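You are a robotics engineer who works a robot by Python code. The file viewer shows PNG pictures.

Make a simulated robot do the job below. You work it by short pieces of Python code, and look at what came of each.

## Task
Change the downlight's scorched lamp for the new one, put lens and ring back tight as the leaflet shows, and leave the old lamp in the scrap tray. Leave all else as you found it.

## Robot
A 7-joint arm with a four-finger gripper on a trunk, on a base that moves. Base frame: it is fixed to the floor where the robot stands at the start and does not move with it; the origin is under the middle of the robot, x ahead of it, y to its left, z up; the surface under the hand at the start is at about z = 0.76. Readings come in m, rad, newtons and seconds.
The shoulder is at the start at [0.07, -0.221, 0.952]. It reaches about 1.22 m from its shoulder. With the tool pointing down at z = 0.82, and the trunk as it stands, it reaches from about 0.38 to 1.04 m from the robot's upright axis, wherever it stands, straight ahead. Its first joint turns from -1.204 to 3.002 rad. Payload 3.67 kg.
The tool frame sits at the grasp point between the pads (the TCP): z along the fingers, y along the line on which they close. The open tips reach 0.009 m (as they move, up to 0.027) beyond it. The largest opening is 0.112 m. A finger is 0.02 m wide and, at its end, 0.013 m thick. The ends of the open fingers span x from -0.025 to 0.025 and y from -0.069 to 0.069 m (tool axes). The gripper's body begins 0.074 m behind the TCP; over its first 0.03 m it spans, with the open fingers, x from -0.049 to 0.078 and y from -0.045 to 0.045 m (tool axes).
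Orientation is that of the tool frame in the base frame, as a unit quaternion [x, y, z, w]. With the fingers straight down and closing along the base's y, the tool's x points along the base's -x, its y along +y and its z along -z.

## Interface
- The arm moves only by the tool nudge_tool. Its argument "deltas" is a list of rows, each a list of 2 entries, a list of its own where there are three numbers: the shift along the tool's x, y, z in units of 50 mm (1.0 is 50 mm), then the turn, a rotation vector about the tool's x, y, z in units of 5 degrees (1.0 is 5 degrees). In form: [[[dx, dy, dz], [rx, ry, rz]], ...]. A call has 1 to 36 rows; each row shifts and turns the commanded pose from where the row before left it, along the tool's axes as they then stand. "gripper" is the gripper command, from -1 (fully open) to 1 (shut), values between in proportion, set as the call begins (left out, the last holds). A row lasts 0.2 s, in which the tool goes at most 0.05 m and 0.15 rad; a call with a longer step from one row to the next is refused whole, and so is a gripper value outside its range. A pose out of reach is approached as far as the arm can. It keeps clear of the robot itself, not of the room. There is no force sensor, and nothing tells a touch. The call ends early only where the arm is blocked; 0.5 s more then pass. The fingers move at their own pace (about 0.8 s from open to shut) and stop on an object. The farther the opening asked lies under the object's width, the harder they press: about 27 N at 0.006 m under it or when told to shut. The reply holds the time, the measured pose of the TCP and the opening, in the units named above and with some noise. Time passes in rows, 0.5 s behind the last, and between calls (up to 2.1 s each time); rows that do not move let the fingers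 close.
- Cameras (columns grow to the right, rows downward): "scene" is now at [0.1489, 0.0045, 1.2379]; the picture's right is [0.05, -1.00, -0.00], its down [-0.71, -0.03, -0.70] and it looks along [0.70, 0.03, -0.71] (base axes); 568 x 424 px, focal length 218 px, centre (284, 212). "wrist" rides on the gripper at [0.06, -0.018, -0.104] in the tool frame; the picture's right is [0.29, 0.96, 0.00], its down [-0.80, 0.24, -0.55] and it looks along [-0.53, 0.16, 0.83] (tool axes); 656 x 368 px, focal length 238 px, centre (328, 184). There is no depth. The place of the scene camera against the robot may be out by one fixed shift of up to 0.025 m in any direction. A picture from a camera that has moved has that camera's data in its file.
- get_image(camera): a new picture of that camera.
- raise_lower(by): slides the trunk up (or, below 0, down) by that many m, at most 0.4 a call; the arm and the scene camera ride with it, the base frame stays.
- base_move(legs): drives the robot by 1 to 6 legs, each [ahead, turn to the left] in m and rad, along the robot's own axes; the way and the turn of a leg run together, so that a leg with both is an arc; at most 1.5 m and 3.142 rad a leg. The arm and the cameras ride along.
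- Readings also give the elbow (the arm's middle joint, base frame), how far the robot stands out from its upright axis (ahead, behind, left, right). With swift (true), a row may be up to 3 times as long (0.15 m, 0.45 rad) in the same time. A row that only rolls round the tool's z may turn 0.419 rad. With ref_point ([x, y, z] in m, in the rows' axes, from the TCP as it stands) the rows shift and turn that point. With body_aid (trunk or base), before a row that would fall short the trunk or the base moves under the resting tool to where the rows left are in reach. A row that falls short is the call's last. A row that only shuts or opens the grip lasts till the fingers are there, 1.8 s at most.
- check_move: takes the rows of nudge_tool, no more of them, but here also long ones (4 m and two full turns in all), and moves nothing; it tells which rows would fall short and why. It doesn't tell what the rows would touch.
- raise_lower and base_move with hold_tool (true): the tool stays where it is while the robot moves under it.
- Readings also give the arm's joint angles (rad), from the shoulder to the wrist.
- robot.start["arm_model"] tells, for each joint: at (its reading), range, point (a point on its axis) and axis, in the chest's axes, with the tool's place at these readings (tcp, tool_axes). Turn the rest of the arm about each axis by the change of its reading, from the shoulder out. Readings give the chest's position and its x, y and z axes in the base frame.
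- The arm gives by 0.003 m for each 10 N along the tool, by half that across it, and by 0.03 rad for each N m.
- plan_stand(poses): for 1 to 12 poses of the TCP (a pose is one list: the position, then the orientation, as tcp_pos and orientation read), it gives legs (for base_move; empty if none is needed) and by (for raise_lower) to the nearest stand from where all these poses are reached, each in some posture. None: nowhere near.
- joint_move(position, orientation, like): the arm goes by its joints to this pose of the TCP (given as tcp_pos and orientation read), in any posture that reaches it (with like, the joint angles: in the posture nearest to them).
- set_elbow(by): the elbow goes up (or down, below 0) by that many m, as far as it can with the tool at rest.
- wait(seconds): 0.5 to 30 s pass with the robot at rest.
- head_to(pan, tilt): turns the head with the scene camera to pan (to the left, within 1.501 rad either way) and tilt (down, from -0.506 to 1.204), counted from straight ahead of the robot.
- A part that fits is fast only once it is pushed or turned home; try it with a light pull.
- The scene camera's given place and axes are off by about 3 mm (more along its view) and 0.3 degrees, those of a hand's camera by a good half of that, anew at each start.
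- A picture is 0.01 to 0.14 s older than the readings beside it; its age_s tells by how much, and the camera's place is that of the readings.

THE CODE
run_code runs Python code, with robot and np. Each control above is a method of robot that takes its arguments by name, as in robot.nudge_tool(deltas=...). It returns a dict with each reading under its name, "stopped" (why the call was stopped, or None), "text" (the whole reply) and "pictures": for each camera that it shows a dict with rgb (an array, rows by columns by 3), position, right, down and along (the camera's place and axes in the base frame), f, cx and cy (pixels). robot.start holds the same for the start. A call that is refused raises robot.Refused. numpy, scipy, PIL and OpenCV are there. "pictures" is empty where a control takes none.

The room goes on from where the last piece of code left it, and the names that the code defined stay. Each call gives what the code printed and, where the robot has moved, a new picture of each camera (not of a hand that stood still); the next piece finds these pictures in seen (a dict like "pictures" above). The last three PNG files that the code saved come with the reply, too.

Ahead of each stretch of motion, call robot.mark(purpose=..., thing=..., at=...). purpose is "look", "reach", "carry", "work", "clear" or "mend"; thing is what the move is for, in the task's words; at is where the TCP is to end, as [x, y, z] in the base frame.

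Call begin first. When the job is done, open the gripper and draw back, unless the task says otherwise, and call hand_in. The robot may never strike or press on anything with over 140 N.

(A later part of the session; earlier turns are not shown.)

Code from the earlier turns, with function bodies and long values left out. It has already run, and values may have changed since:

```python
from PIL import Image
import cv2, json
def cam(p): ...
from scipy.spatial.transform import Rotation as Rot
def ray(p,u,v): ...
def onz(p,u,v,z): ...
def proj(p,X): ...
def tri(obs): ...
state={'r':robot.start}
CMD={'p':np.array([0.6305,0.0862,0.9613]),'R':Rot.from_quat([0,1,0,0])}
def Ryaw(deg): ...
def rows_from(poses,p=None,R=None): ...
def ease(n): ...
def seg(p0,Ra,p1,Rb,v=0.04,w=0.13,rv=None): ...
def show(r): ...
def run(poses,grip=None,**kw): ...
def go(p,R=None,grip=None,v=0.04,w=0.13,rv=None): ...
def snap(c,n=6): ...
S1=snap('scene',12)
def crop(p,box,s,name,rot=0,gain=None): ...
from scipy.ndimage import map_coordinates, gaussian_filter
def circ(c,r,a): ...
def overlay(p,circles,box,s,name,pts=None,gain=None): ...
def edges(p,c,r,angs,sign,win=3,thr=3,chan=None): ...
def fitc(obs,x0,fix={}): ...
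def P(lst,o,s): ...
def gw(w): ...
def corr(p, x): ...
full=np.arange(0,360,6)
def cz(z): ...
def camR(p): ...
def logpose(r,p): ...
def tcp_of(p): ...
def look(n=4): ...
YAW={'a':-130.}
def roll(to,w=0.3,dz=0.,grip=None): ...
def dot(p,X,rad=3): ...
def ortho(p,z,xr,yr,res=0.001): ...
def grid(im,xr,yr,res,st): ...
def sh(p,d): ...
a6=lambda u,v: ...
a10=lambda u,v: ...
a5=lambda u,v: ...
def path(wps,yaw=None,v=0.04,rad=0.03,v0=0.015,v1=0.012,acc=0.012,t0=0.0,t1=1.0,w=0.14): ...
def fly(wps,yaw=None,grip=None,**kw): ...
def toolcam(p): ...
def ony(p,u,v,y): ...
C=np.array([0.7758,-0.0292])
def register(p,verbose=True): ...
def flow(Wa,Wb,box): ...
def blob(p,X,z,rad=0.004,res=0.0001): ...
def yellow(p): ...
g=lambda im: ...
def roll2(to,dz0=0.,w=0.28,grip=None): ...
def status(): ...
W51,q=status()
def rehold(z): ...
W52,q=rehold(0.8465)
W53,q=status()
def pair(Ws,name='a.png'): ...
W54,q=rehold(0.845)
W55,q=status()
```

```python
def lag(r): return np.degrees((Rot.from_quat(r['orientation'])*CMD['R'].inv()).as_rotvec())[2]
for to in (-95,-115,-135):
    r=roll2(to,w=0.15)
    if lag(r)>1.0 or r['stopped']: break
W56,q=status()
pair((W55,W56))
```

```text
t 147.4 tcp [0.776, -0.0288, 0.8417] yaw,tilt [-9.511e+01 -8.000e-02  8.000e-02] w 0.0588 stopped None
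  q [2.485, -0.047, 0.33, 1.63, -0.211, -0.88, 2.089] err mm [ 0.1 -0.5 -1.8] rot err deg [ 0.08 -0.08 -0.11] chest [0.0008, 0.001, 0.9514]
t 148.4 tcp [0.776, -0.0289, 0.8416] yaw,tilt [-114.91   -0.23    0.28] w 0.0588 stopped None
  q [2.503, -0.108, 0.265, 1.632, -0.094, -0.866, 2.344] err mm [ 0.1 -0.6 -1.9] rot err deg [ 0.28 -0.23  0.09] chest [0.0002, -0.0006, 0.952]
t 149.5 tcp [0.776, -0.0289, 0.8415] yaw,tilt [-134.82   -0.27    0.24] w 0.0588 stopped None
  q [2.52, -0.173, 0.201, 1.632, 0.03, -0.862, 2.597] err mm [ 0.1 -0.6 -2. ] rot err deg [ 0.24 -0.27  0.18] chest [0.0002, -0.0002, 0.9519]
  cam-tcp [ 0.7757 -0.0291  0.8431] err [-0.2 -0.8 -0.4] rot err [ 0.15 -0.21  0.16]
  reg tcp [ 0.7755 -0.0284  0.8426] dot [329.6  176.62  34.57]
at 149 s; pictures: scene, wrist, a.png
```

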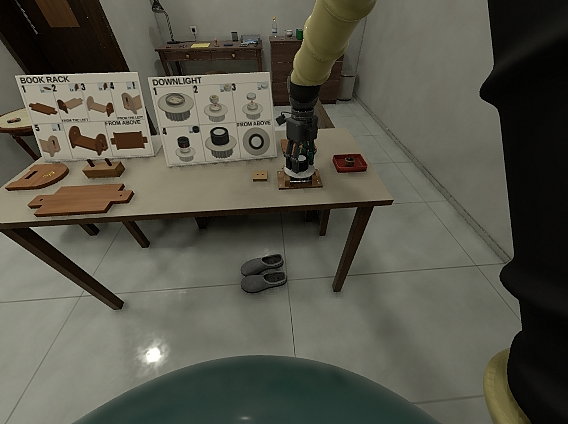

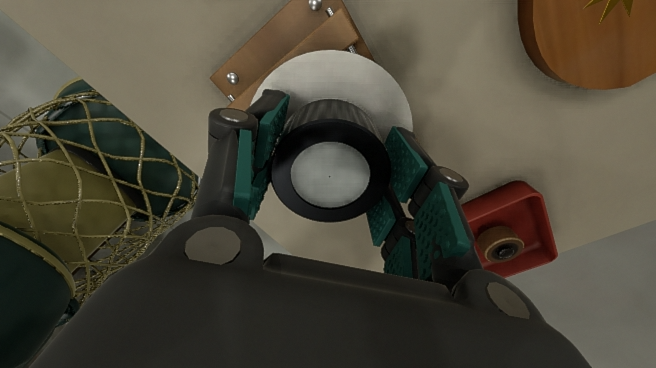

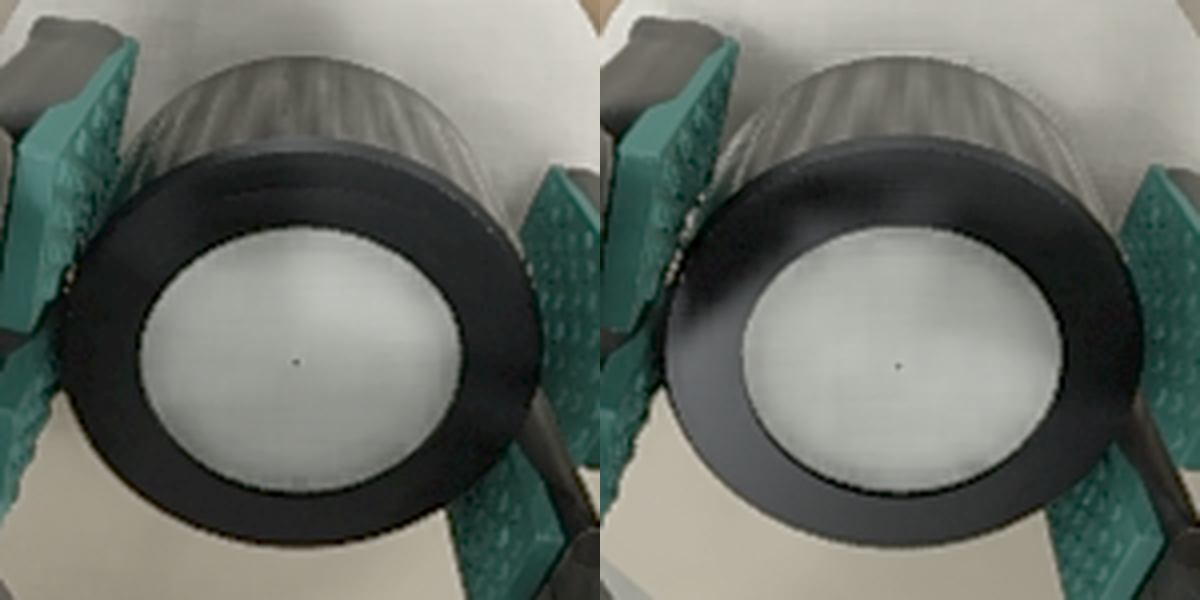

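```python
robot.mark(purpose='reach',thing='ring, last hold',at=[0.7759,-0.0286,0.8435])
run([(np.array([0.7759,-0.0286,0.8435]),CMD['R'])]*2,grip=gw(0.076))
roll2(30,w=0.4)
run([(CMD['p'],CMD['R'])],grip=1)
W57,q=status()
robot.mark(purpose='work',thing='screw the ring tight',at=[0.7759,-0.0286,0.8425])
for to in (10,-5,-20,-35,-50,-65,-80,-95):
    r=roll2(to,w=0.12)
    if lag(r)>0.9 or r['stopped']: break
W58,q=status()
pair((W57,W58))
```

```text
t 150.2 tcp [0.7754, -0.028, 0.8424] yaw,tilt [-134.82   -0.27    0.24] w 0.0754 stopped None
  q [2.52, -0.173, 0.199, 1.632, 0.03, -0.862, 2.599] err mm [-0.5  0.6 -1.1] rot err deg [ 0.24 -0.27  0.18] chest [-0.0, -0.0004, 0.9519]
t 152.5 tcp [0.7758, -0.0302, 0.8406] yaw,tilt [ 3.027e+01 -1.100e-01  3.000e-02] w 0.0754 stopped None
  q [2.283, 0.286, 0.759, 1.632, -0.831, -1.091, 0.335] err mm [-0.1 -1.6 -2.9] rot err deg [ 0.03 -0.11  0.27] chest [0.0002, -0.0004, 0.9515]
t 153.5 tcp [0.7766, -0.0281, 0.8421] yaw,tilt [ 3.027e+01 -1.100e-01  3.000e-02] w 0.0582 stopped None
  q [2.283, 0.286, 0.759, 1.63, -0.829, -1.093, 0.333] err mm [ 0.7  0.5 -1.4] rot err deg [ 0.03 -0.11  0.27] chest [-0.0, -0.0005, 0.9515]
  cam-tcp [ 0.7742 -0.028   0.8432] err [-1.7  0.6 -0.3] rot err [ 0.09 -0.18  0.36]
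  reg tcp [ 0.7754 -0.0302  0.8422] dot [330.43 176.08  29.62]
t 155.2 tcp [0.7765, -0.0279, 0.842] yaw,tilt [ 1.033e+01 -1.100e-01  1.000e-02] w 0.0582 stopped None
  q [2.32, 0.246, 0.691, 1.63, -0.756, -1.047, 0.637] err mm [ 0.6  0.7 -1.5] rot err deg [ 0.01 -0.11  0.33] chest [0.0001, -0.0008, 0.9529]
t 156.3 tcp [0.7765, -0.0278, 0.842] yaw,tilt [-4.13 -0.11 -0.12] w 0.0582 stopped None
  q [2.346, 0.213, 0.644, 1.63, -0.698, -1.019, 0.853] err mm [ 0.6  0.8 -1.5] rot err deg [-0.12 -0.11  0.87] chest [0.0, -0.0005, 0.9524]
t 157.3 tcp [0.7756, -0.0287, 0.8414] yaw,tilt [-17.94  -0.26   0.19] w 0.0589 stopped None
  q [2.368, 0.185, 0.602, 1.632, -0.644, -0.991, 1.058] err mm [-0.3 -0.1 -2.1] rot err deg [ 0.19 -0.27  2.05] chest [0.0008, -0.0001, 0.9514]
  cam-tcp [ 0.7747 -0.0281  0.8417] err [-1.2  0.5 -1.8] rot err [ 0.15 -0.29  1.89]
  reg tcp [ 0.7751 -0.0298  0.8416] dot [329.76 176.43  31.09]
at 157 s; pictures: scene, wrist, a.png
```

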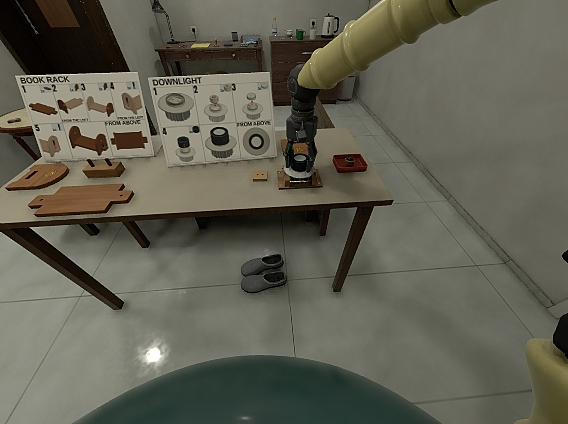

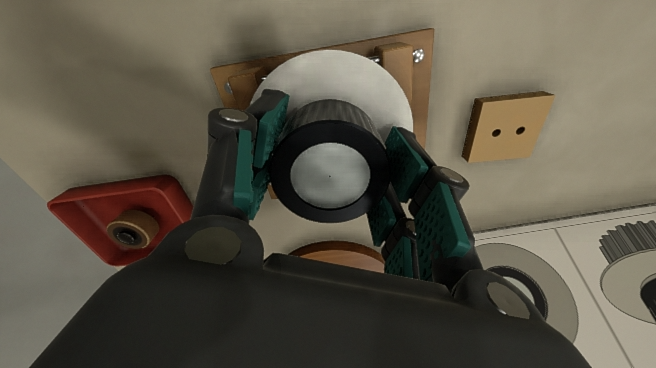

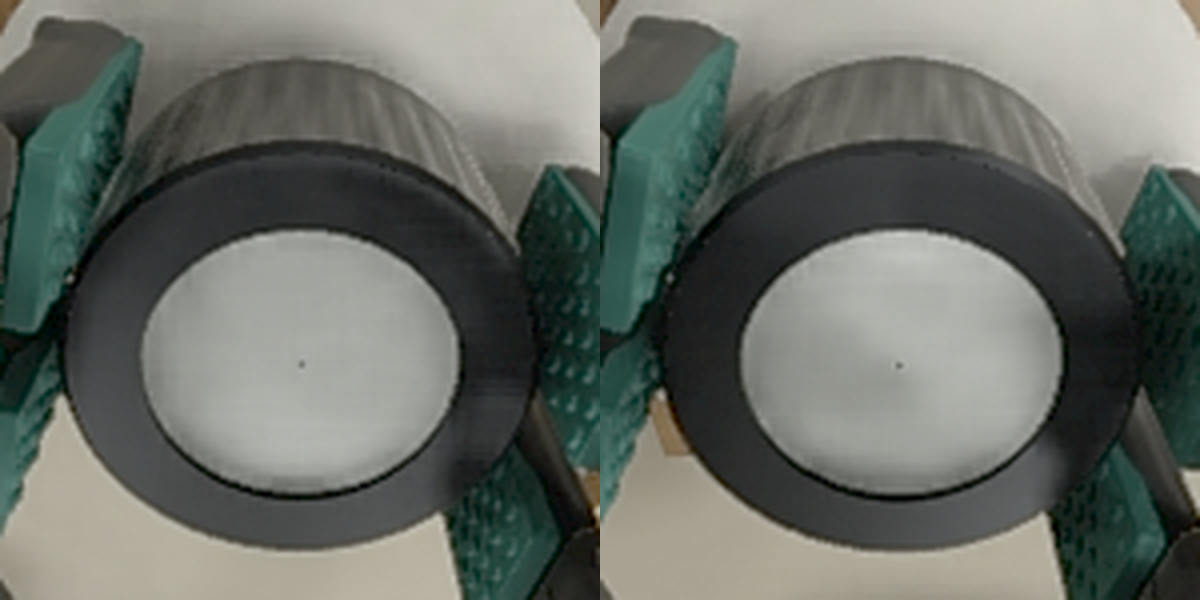

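```python
r=roll2(-28,w=0.07)
W59,q=status()
def unwrap(W,a0,a1):
    q=register(W,False); a=np.radians(np.arange(a0,a1,0.1)); zs=np.linspace(0.816,0.841,120)
    A,Z=np.meshgrid(a,zs); X=np.stack([C[0]+0.0296*np.cos(A),C[1]+0.0296*np.sin(A),Z],-1)
    uv=proj(q,X).astype(np.float32)-.5; im=cv2.remap(W['rgb'],uv[...,0],uv[...,1],cv2.INTER_CUBIC).astype(float).mean(2)
    pr=im[15:100].mean(0); pr=pr-gaussian_filter(pr,50)
    im=im-gaussian_filter(im,(10,50)); return np.clip(128+im*12,0,255).astype(np.uint8),pr
U=[unwrap(W,125,235) for W in (W57,W58,W59)]
Image.fromarray(np.vstack([u[0] for u in U])).save('b.png')
def cc(p1,p2,lo,hi):
    c=[np.corrcoef(p1[200:800],p2[200+s:800+s])[0,1] for s in range(lo,hi)]; i=int(np.argmax(c)); return (i+lo)/10,round(c[i],2)
print('ring turned by (deg, corr)',cc(U[1][1],U[2][1],-120,60))
pair((W58,W59))
```

```text
t 158.1 tcp [0.7756, -0.0287, 0.8415] yaw,tilt [-27.18   0.06   0.25] w 0.0582 stopped None
  q [2.382, 0.159, 0.569, 1.628, -0.595, -0.977, 1.182] err mm [-0.3 -0.1 -2. ] rot err deg [0.25 0.06 0.82] chest [0.0006, 0.0003, 0.9514]
  cam-tcp [ 0.7761 -0.0288  0.8411] err [ 0.2 -0.2 -2.4] rot err [0.21 0.05 0.8 ]
  reg tcp [ 0.7751 -0.0297  0.8416] dot [329.65 176.17  26.66]
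ring turned by (deg, corr) (-9.9, np.float64(0.96))
at 158 s; pictures: scene, wrist, b.png, a.png
```

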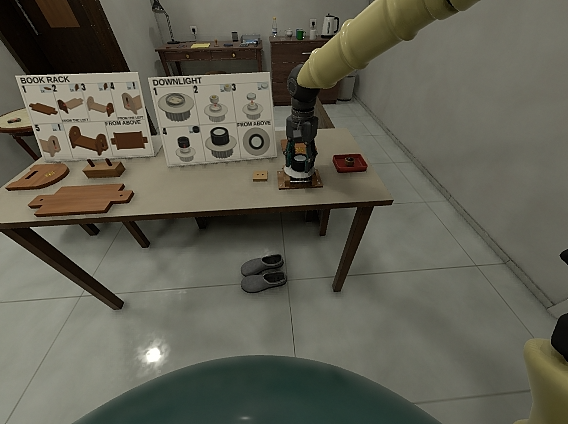

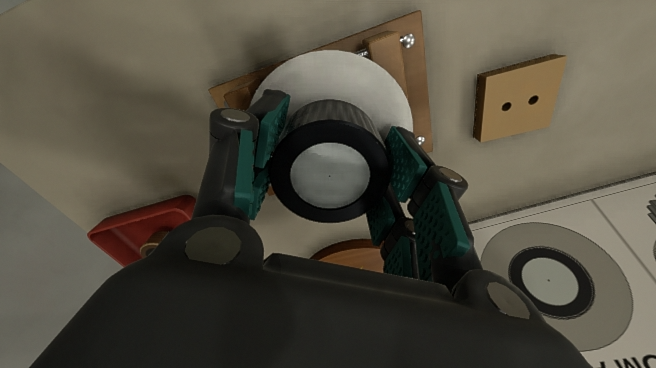

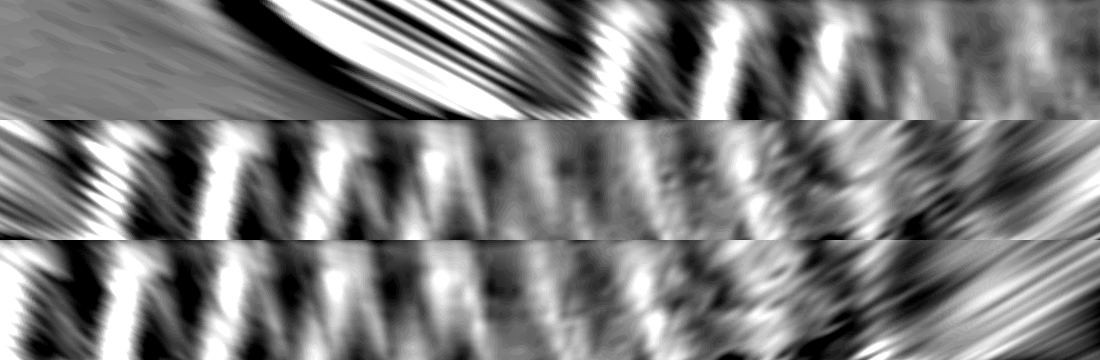

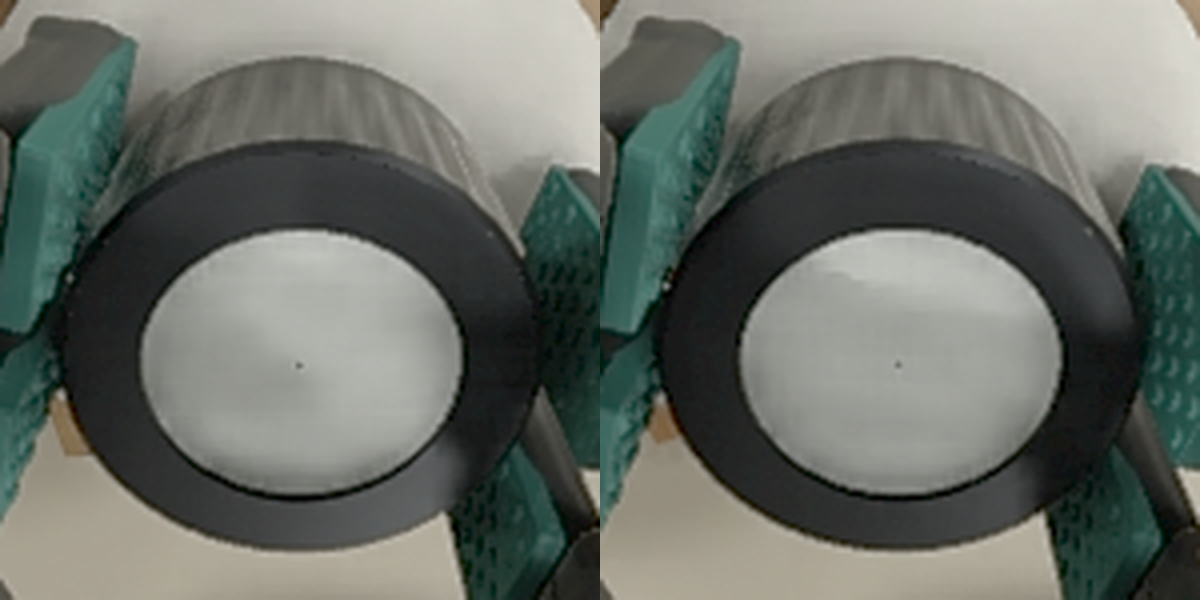

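```python
r=roll2(-34,w=0.07)
W60,q=status()
U=[unwrap(W,115,205) for W in (W58,W59,W60)]
Image.fromarray(np.vstack([u[0] for u in U])).save('b.png')
def cc(p1,p2,lo,hi,a=150,b=650):
    c=[np.corrcoef(p1[a:b],p2[a+s:b+s])[0,1] for s in range(lo,hi)]; i=int(np.argmax(c)); return (i+lo)/10,round(c[i],2)
print('hand turned',np.degrees((tcp_of(W60)[1]*tcp_of(W59)[1].inv()).as_rotvec())[2],'ring turned by',cc(U[1][1],U[2][1],-75,25))
pair((W59,W60))
```

```text
t 159.0 tcp [0.7757, -0.0287, 0.8415] yaw,tilt [-3.288e+01 -3.000e-02  1.100e-01] w 0.0582 stopped None
  q [2.395, 0.14, 0.546, 1.63, -0.565, -0.965, 1.262] err mm [-0.2 -0.1 -2. ] rot err deg [ 0.11 -0.03  1.12] chest [0.0007, 0.0002, 0.9515]
  cam-tcp [ 0.7746 -0.0282  0.8418] err [-1.3  0.4 -1.7] rot err [ 0.08 -0.02  1.12]
  reg tcp [ 0.7751 -0.0297  0.8417] dot [329.54 176.06  24.95]
hand turned -5.672546988906944 ring turned by (0.4, np.float64(0.99))
at 159 s; pictures: scene, wrist, b.png, a.png
```

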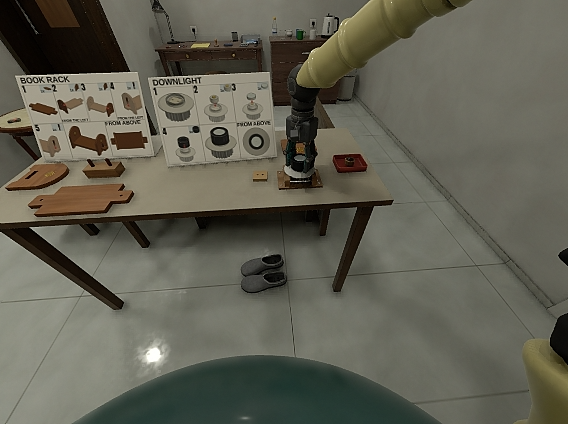

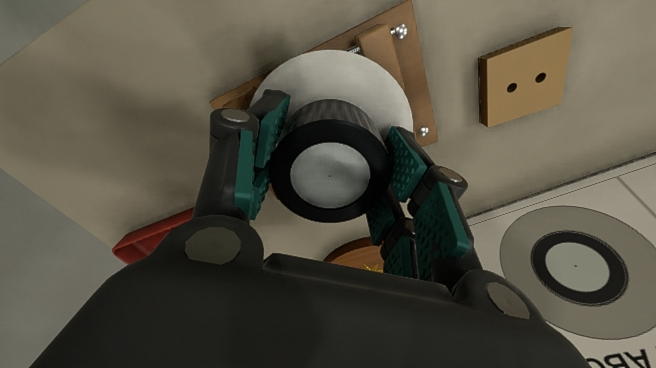

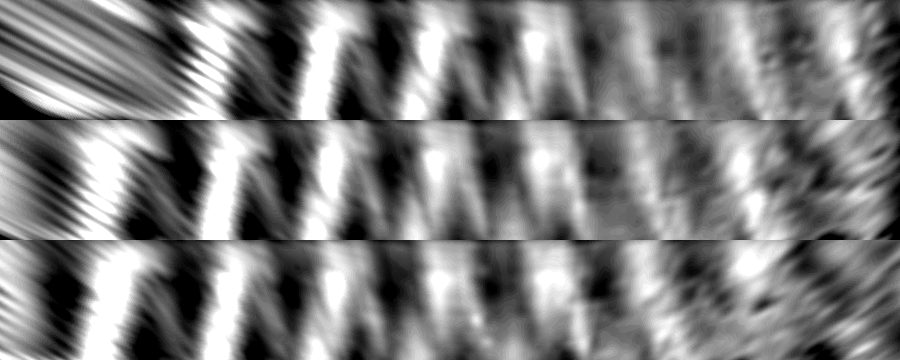

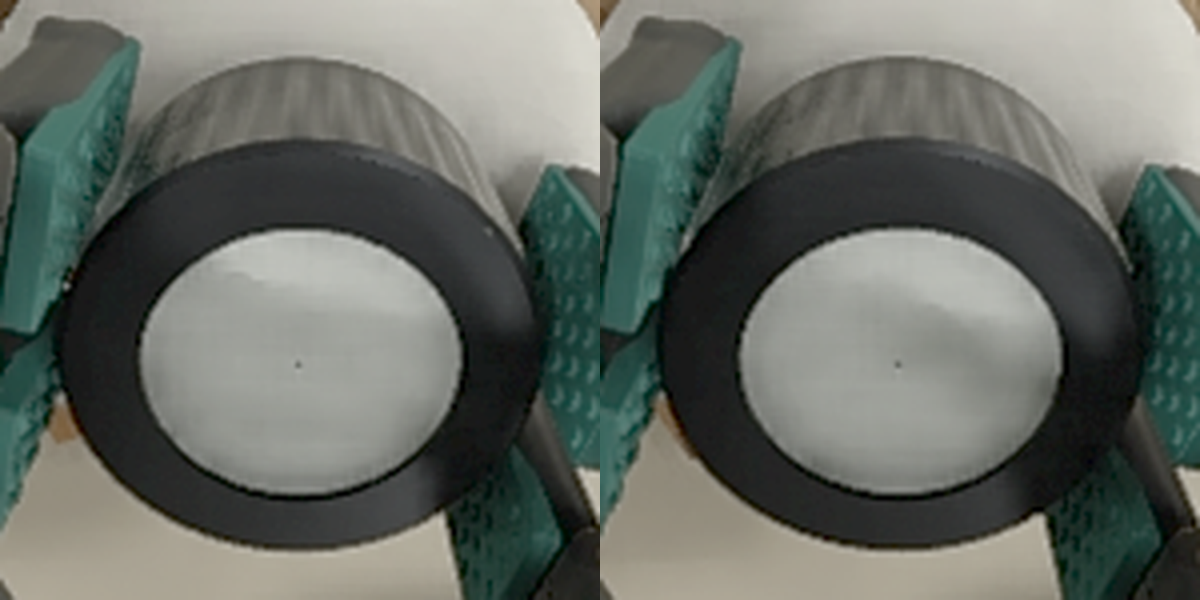

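```python
robot.mark(purpose='clear',thing='ring of the downlight',at=[0.72,-0.035,0.97])
run([(CMD['p'],CMD['R'])]*2,grip=-1)
r=fly([[0.7759,-0.0286,0.92],[0.72,-0.035,0.97]],v0=0.012,v1=0.015,rad=0.03)
W61=look(10); W61r=register(W61); S61=snap('scene',10)
for n,q in (('start',W1r),('start near',W2r),('end',W61r)):
    e=edges(q,cz(0.8455),0.0195,full,-1,thr=25); d=dot(q,cz(0.8448),3)
    print(n,'ring opening',fitc([(q,e)],[*C,0.845,0.0195],{'x':C[0],'y':C[1]}),'lens centre',onz(q,*d[:2],0.8448).round(4))
def big(p,box,s): return np.array(Image.fromarray(p['rgb']).crop(box).resize(((box[2]-box[0])*s,(box[3]-box[1])*s),Image.LANCZOS))
Image.fromarray(np.vstack([big(S,(235,130,385,205),7) for S in (S1,S61)])).save('a.png')
crop(W61,(220,40,460,240),4,'b.png',gain=0.8)
df=np.abs(S61['rgb'].astype(int)-S1['rgb']).max(2); Image.fromarray(np.clip(df*4,0,255).astype(np.uint8)).resize((1136,848)).save('c.png')
```

```text
t 160.3 tcp [0.7746, -0.0307, 0.8417] yaw,tilt [-3.383e+01  3.000e-02 -1.100e-01] w 0.1117 stopped None
  q [2.398, 0.14, 0.543, 1.632, -0.559, -0.962, 1.274] err mm [-1.3 -2.1 -1.8] rot err deg [-0.11  0.03  0.17] chest [0.0007, 0.0001, 0.9515]
t 162.0 tcp [0.7193, -0.0364, 0.9678] yaw,tilt [-33.83   0.    -0.  ] w 0.1117 stopped None
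  q [2.592, 0.201, 0.593, 1.702, -0.506, -1.107, 1.281] err mm [-0.7 -1.4 -2.2] rot err deg [0.   0.   0.17] chest [0.0004, -0.0007, 0.952]
  cam-tcp [ 0.7179 -0.036   0.969 ] err [-2.1 -1.  -1. ] rot err [ 0.1  -0.03  0.12]
  reg shift mm [ 1.03 -1.24  0.29] n 71 med res 0.104
start ring opening (array([ 0.7758    , -0.0292    ,  0.84590905,  0.01953396]), 0.17159906742029019) lens centre [ 0.7736 -0.0283  0.8448]
start near ring opening (array([ 0.7758    , -0.0292    ,  0.84565969,  0.01952794]), 0.12915331321375192) lens centre [ 0.7758 -0.029   0.8448]
end ring opening (array([ 0.7758    , -0.0292    ,  0.84614033,  0.01951606]), 0.1901898807721946) lens centre [ 0.779  -0.0317  0.8448]
at 162 s; pictures: scene, wrist, a.png, b.png, c.png
```

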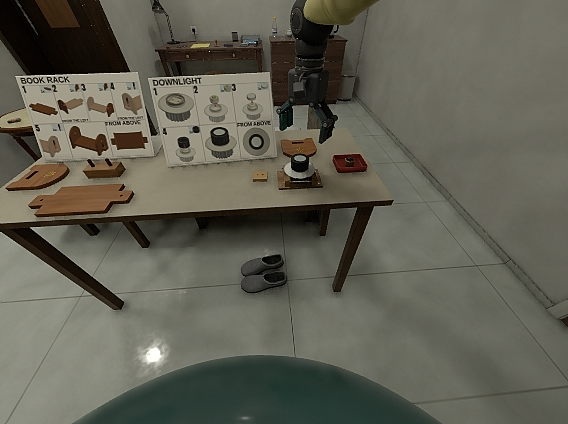

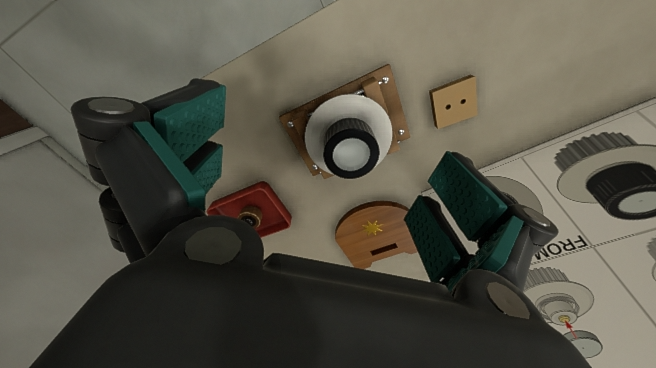

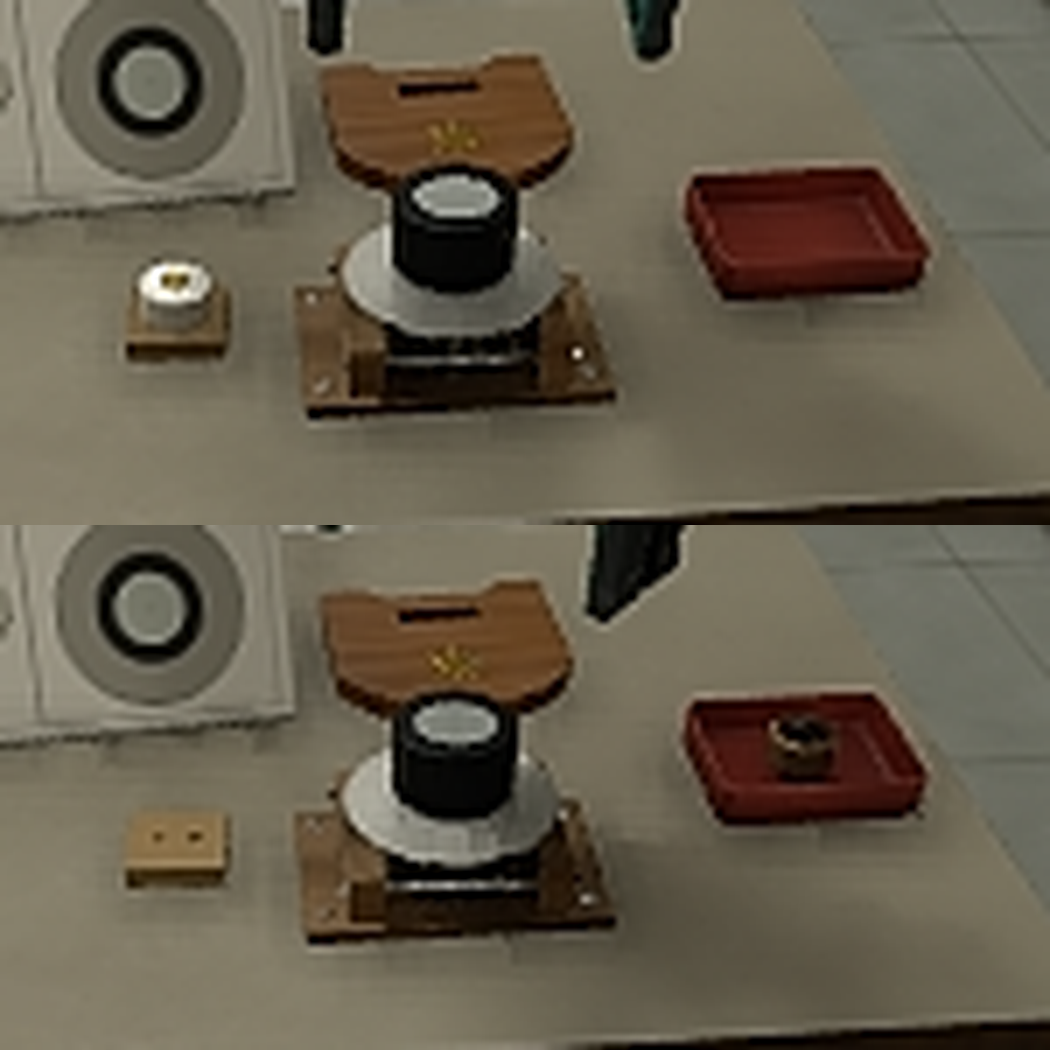

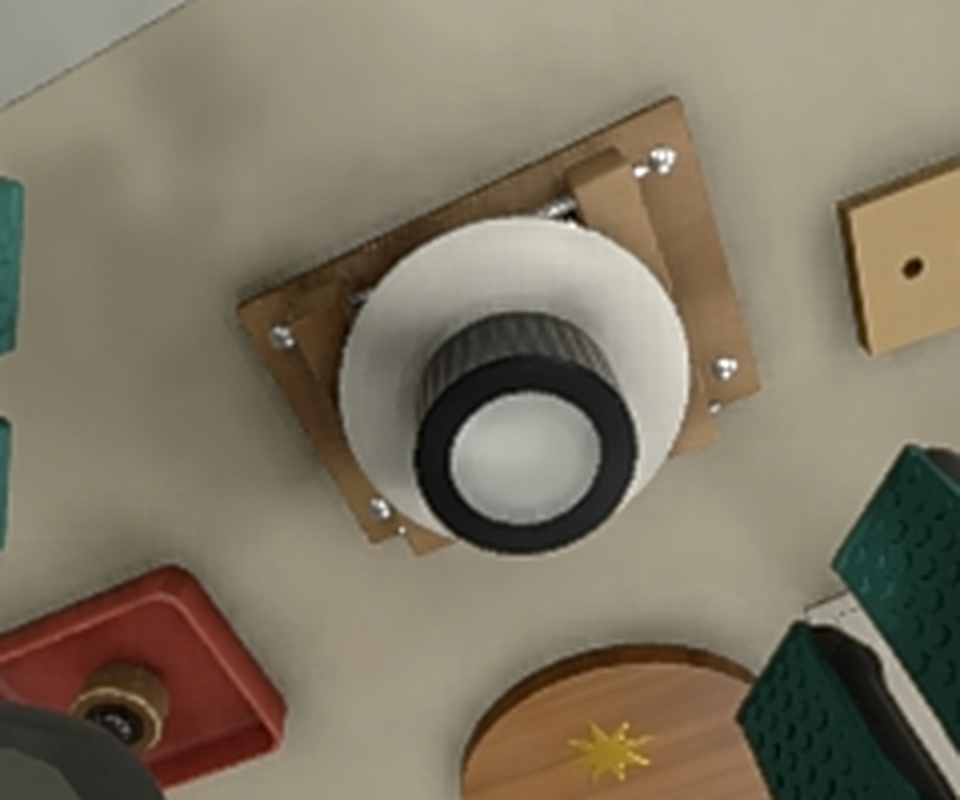

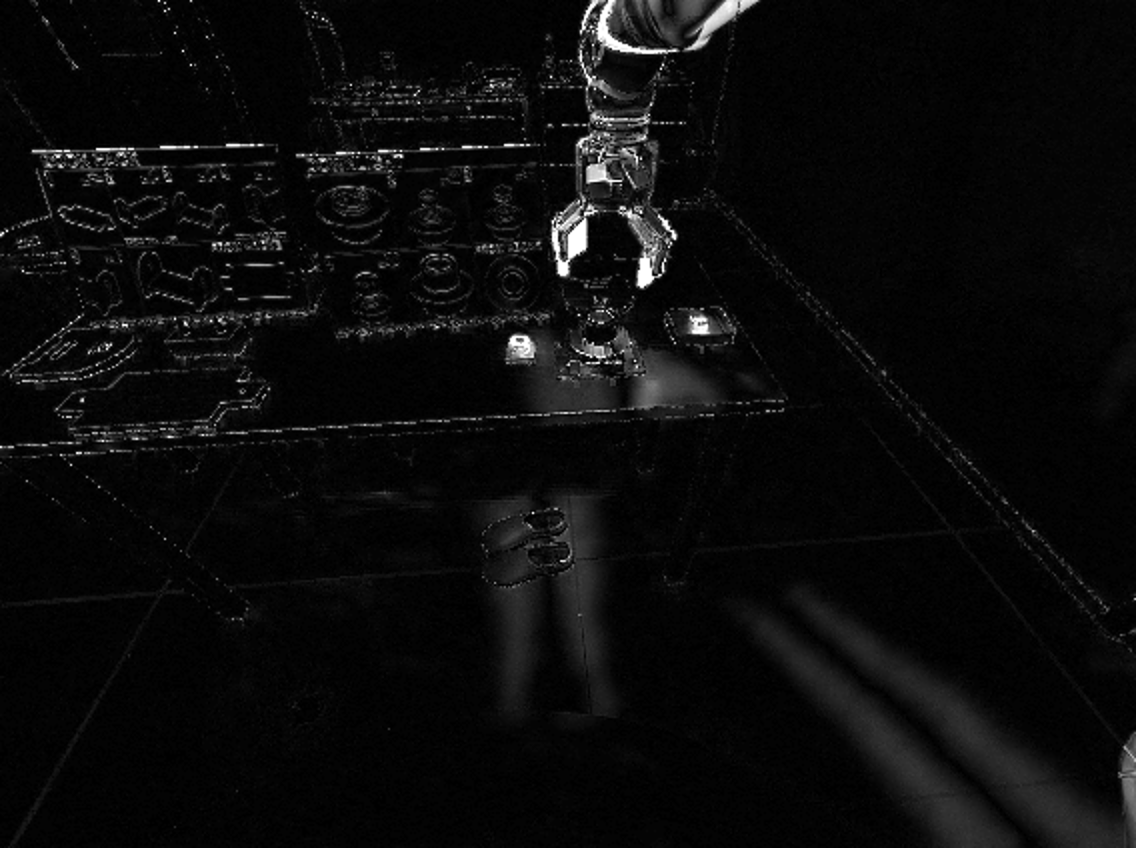

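Request:
hand_in()

```text
Handed in.
```

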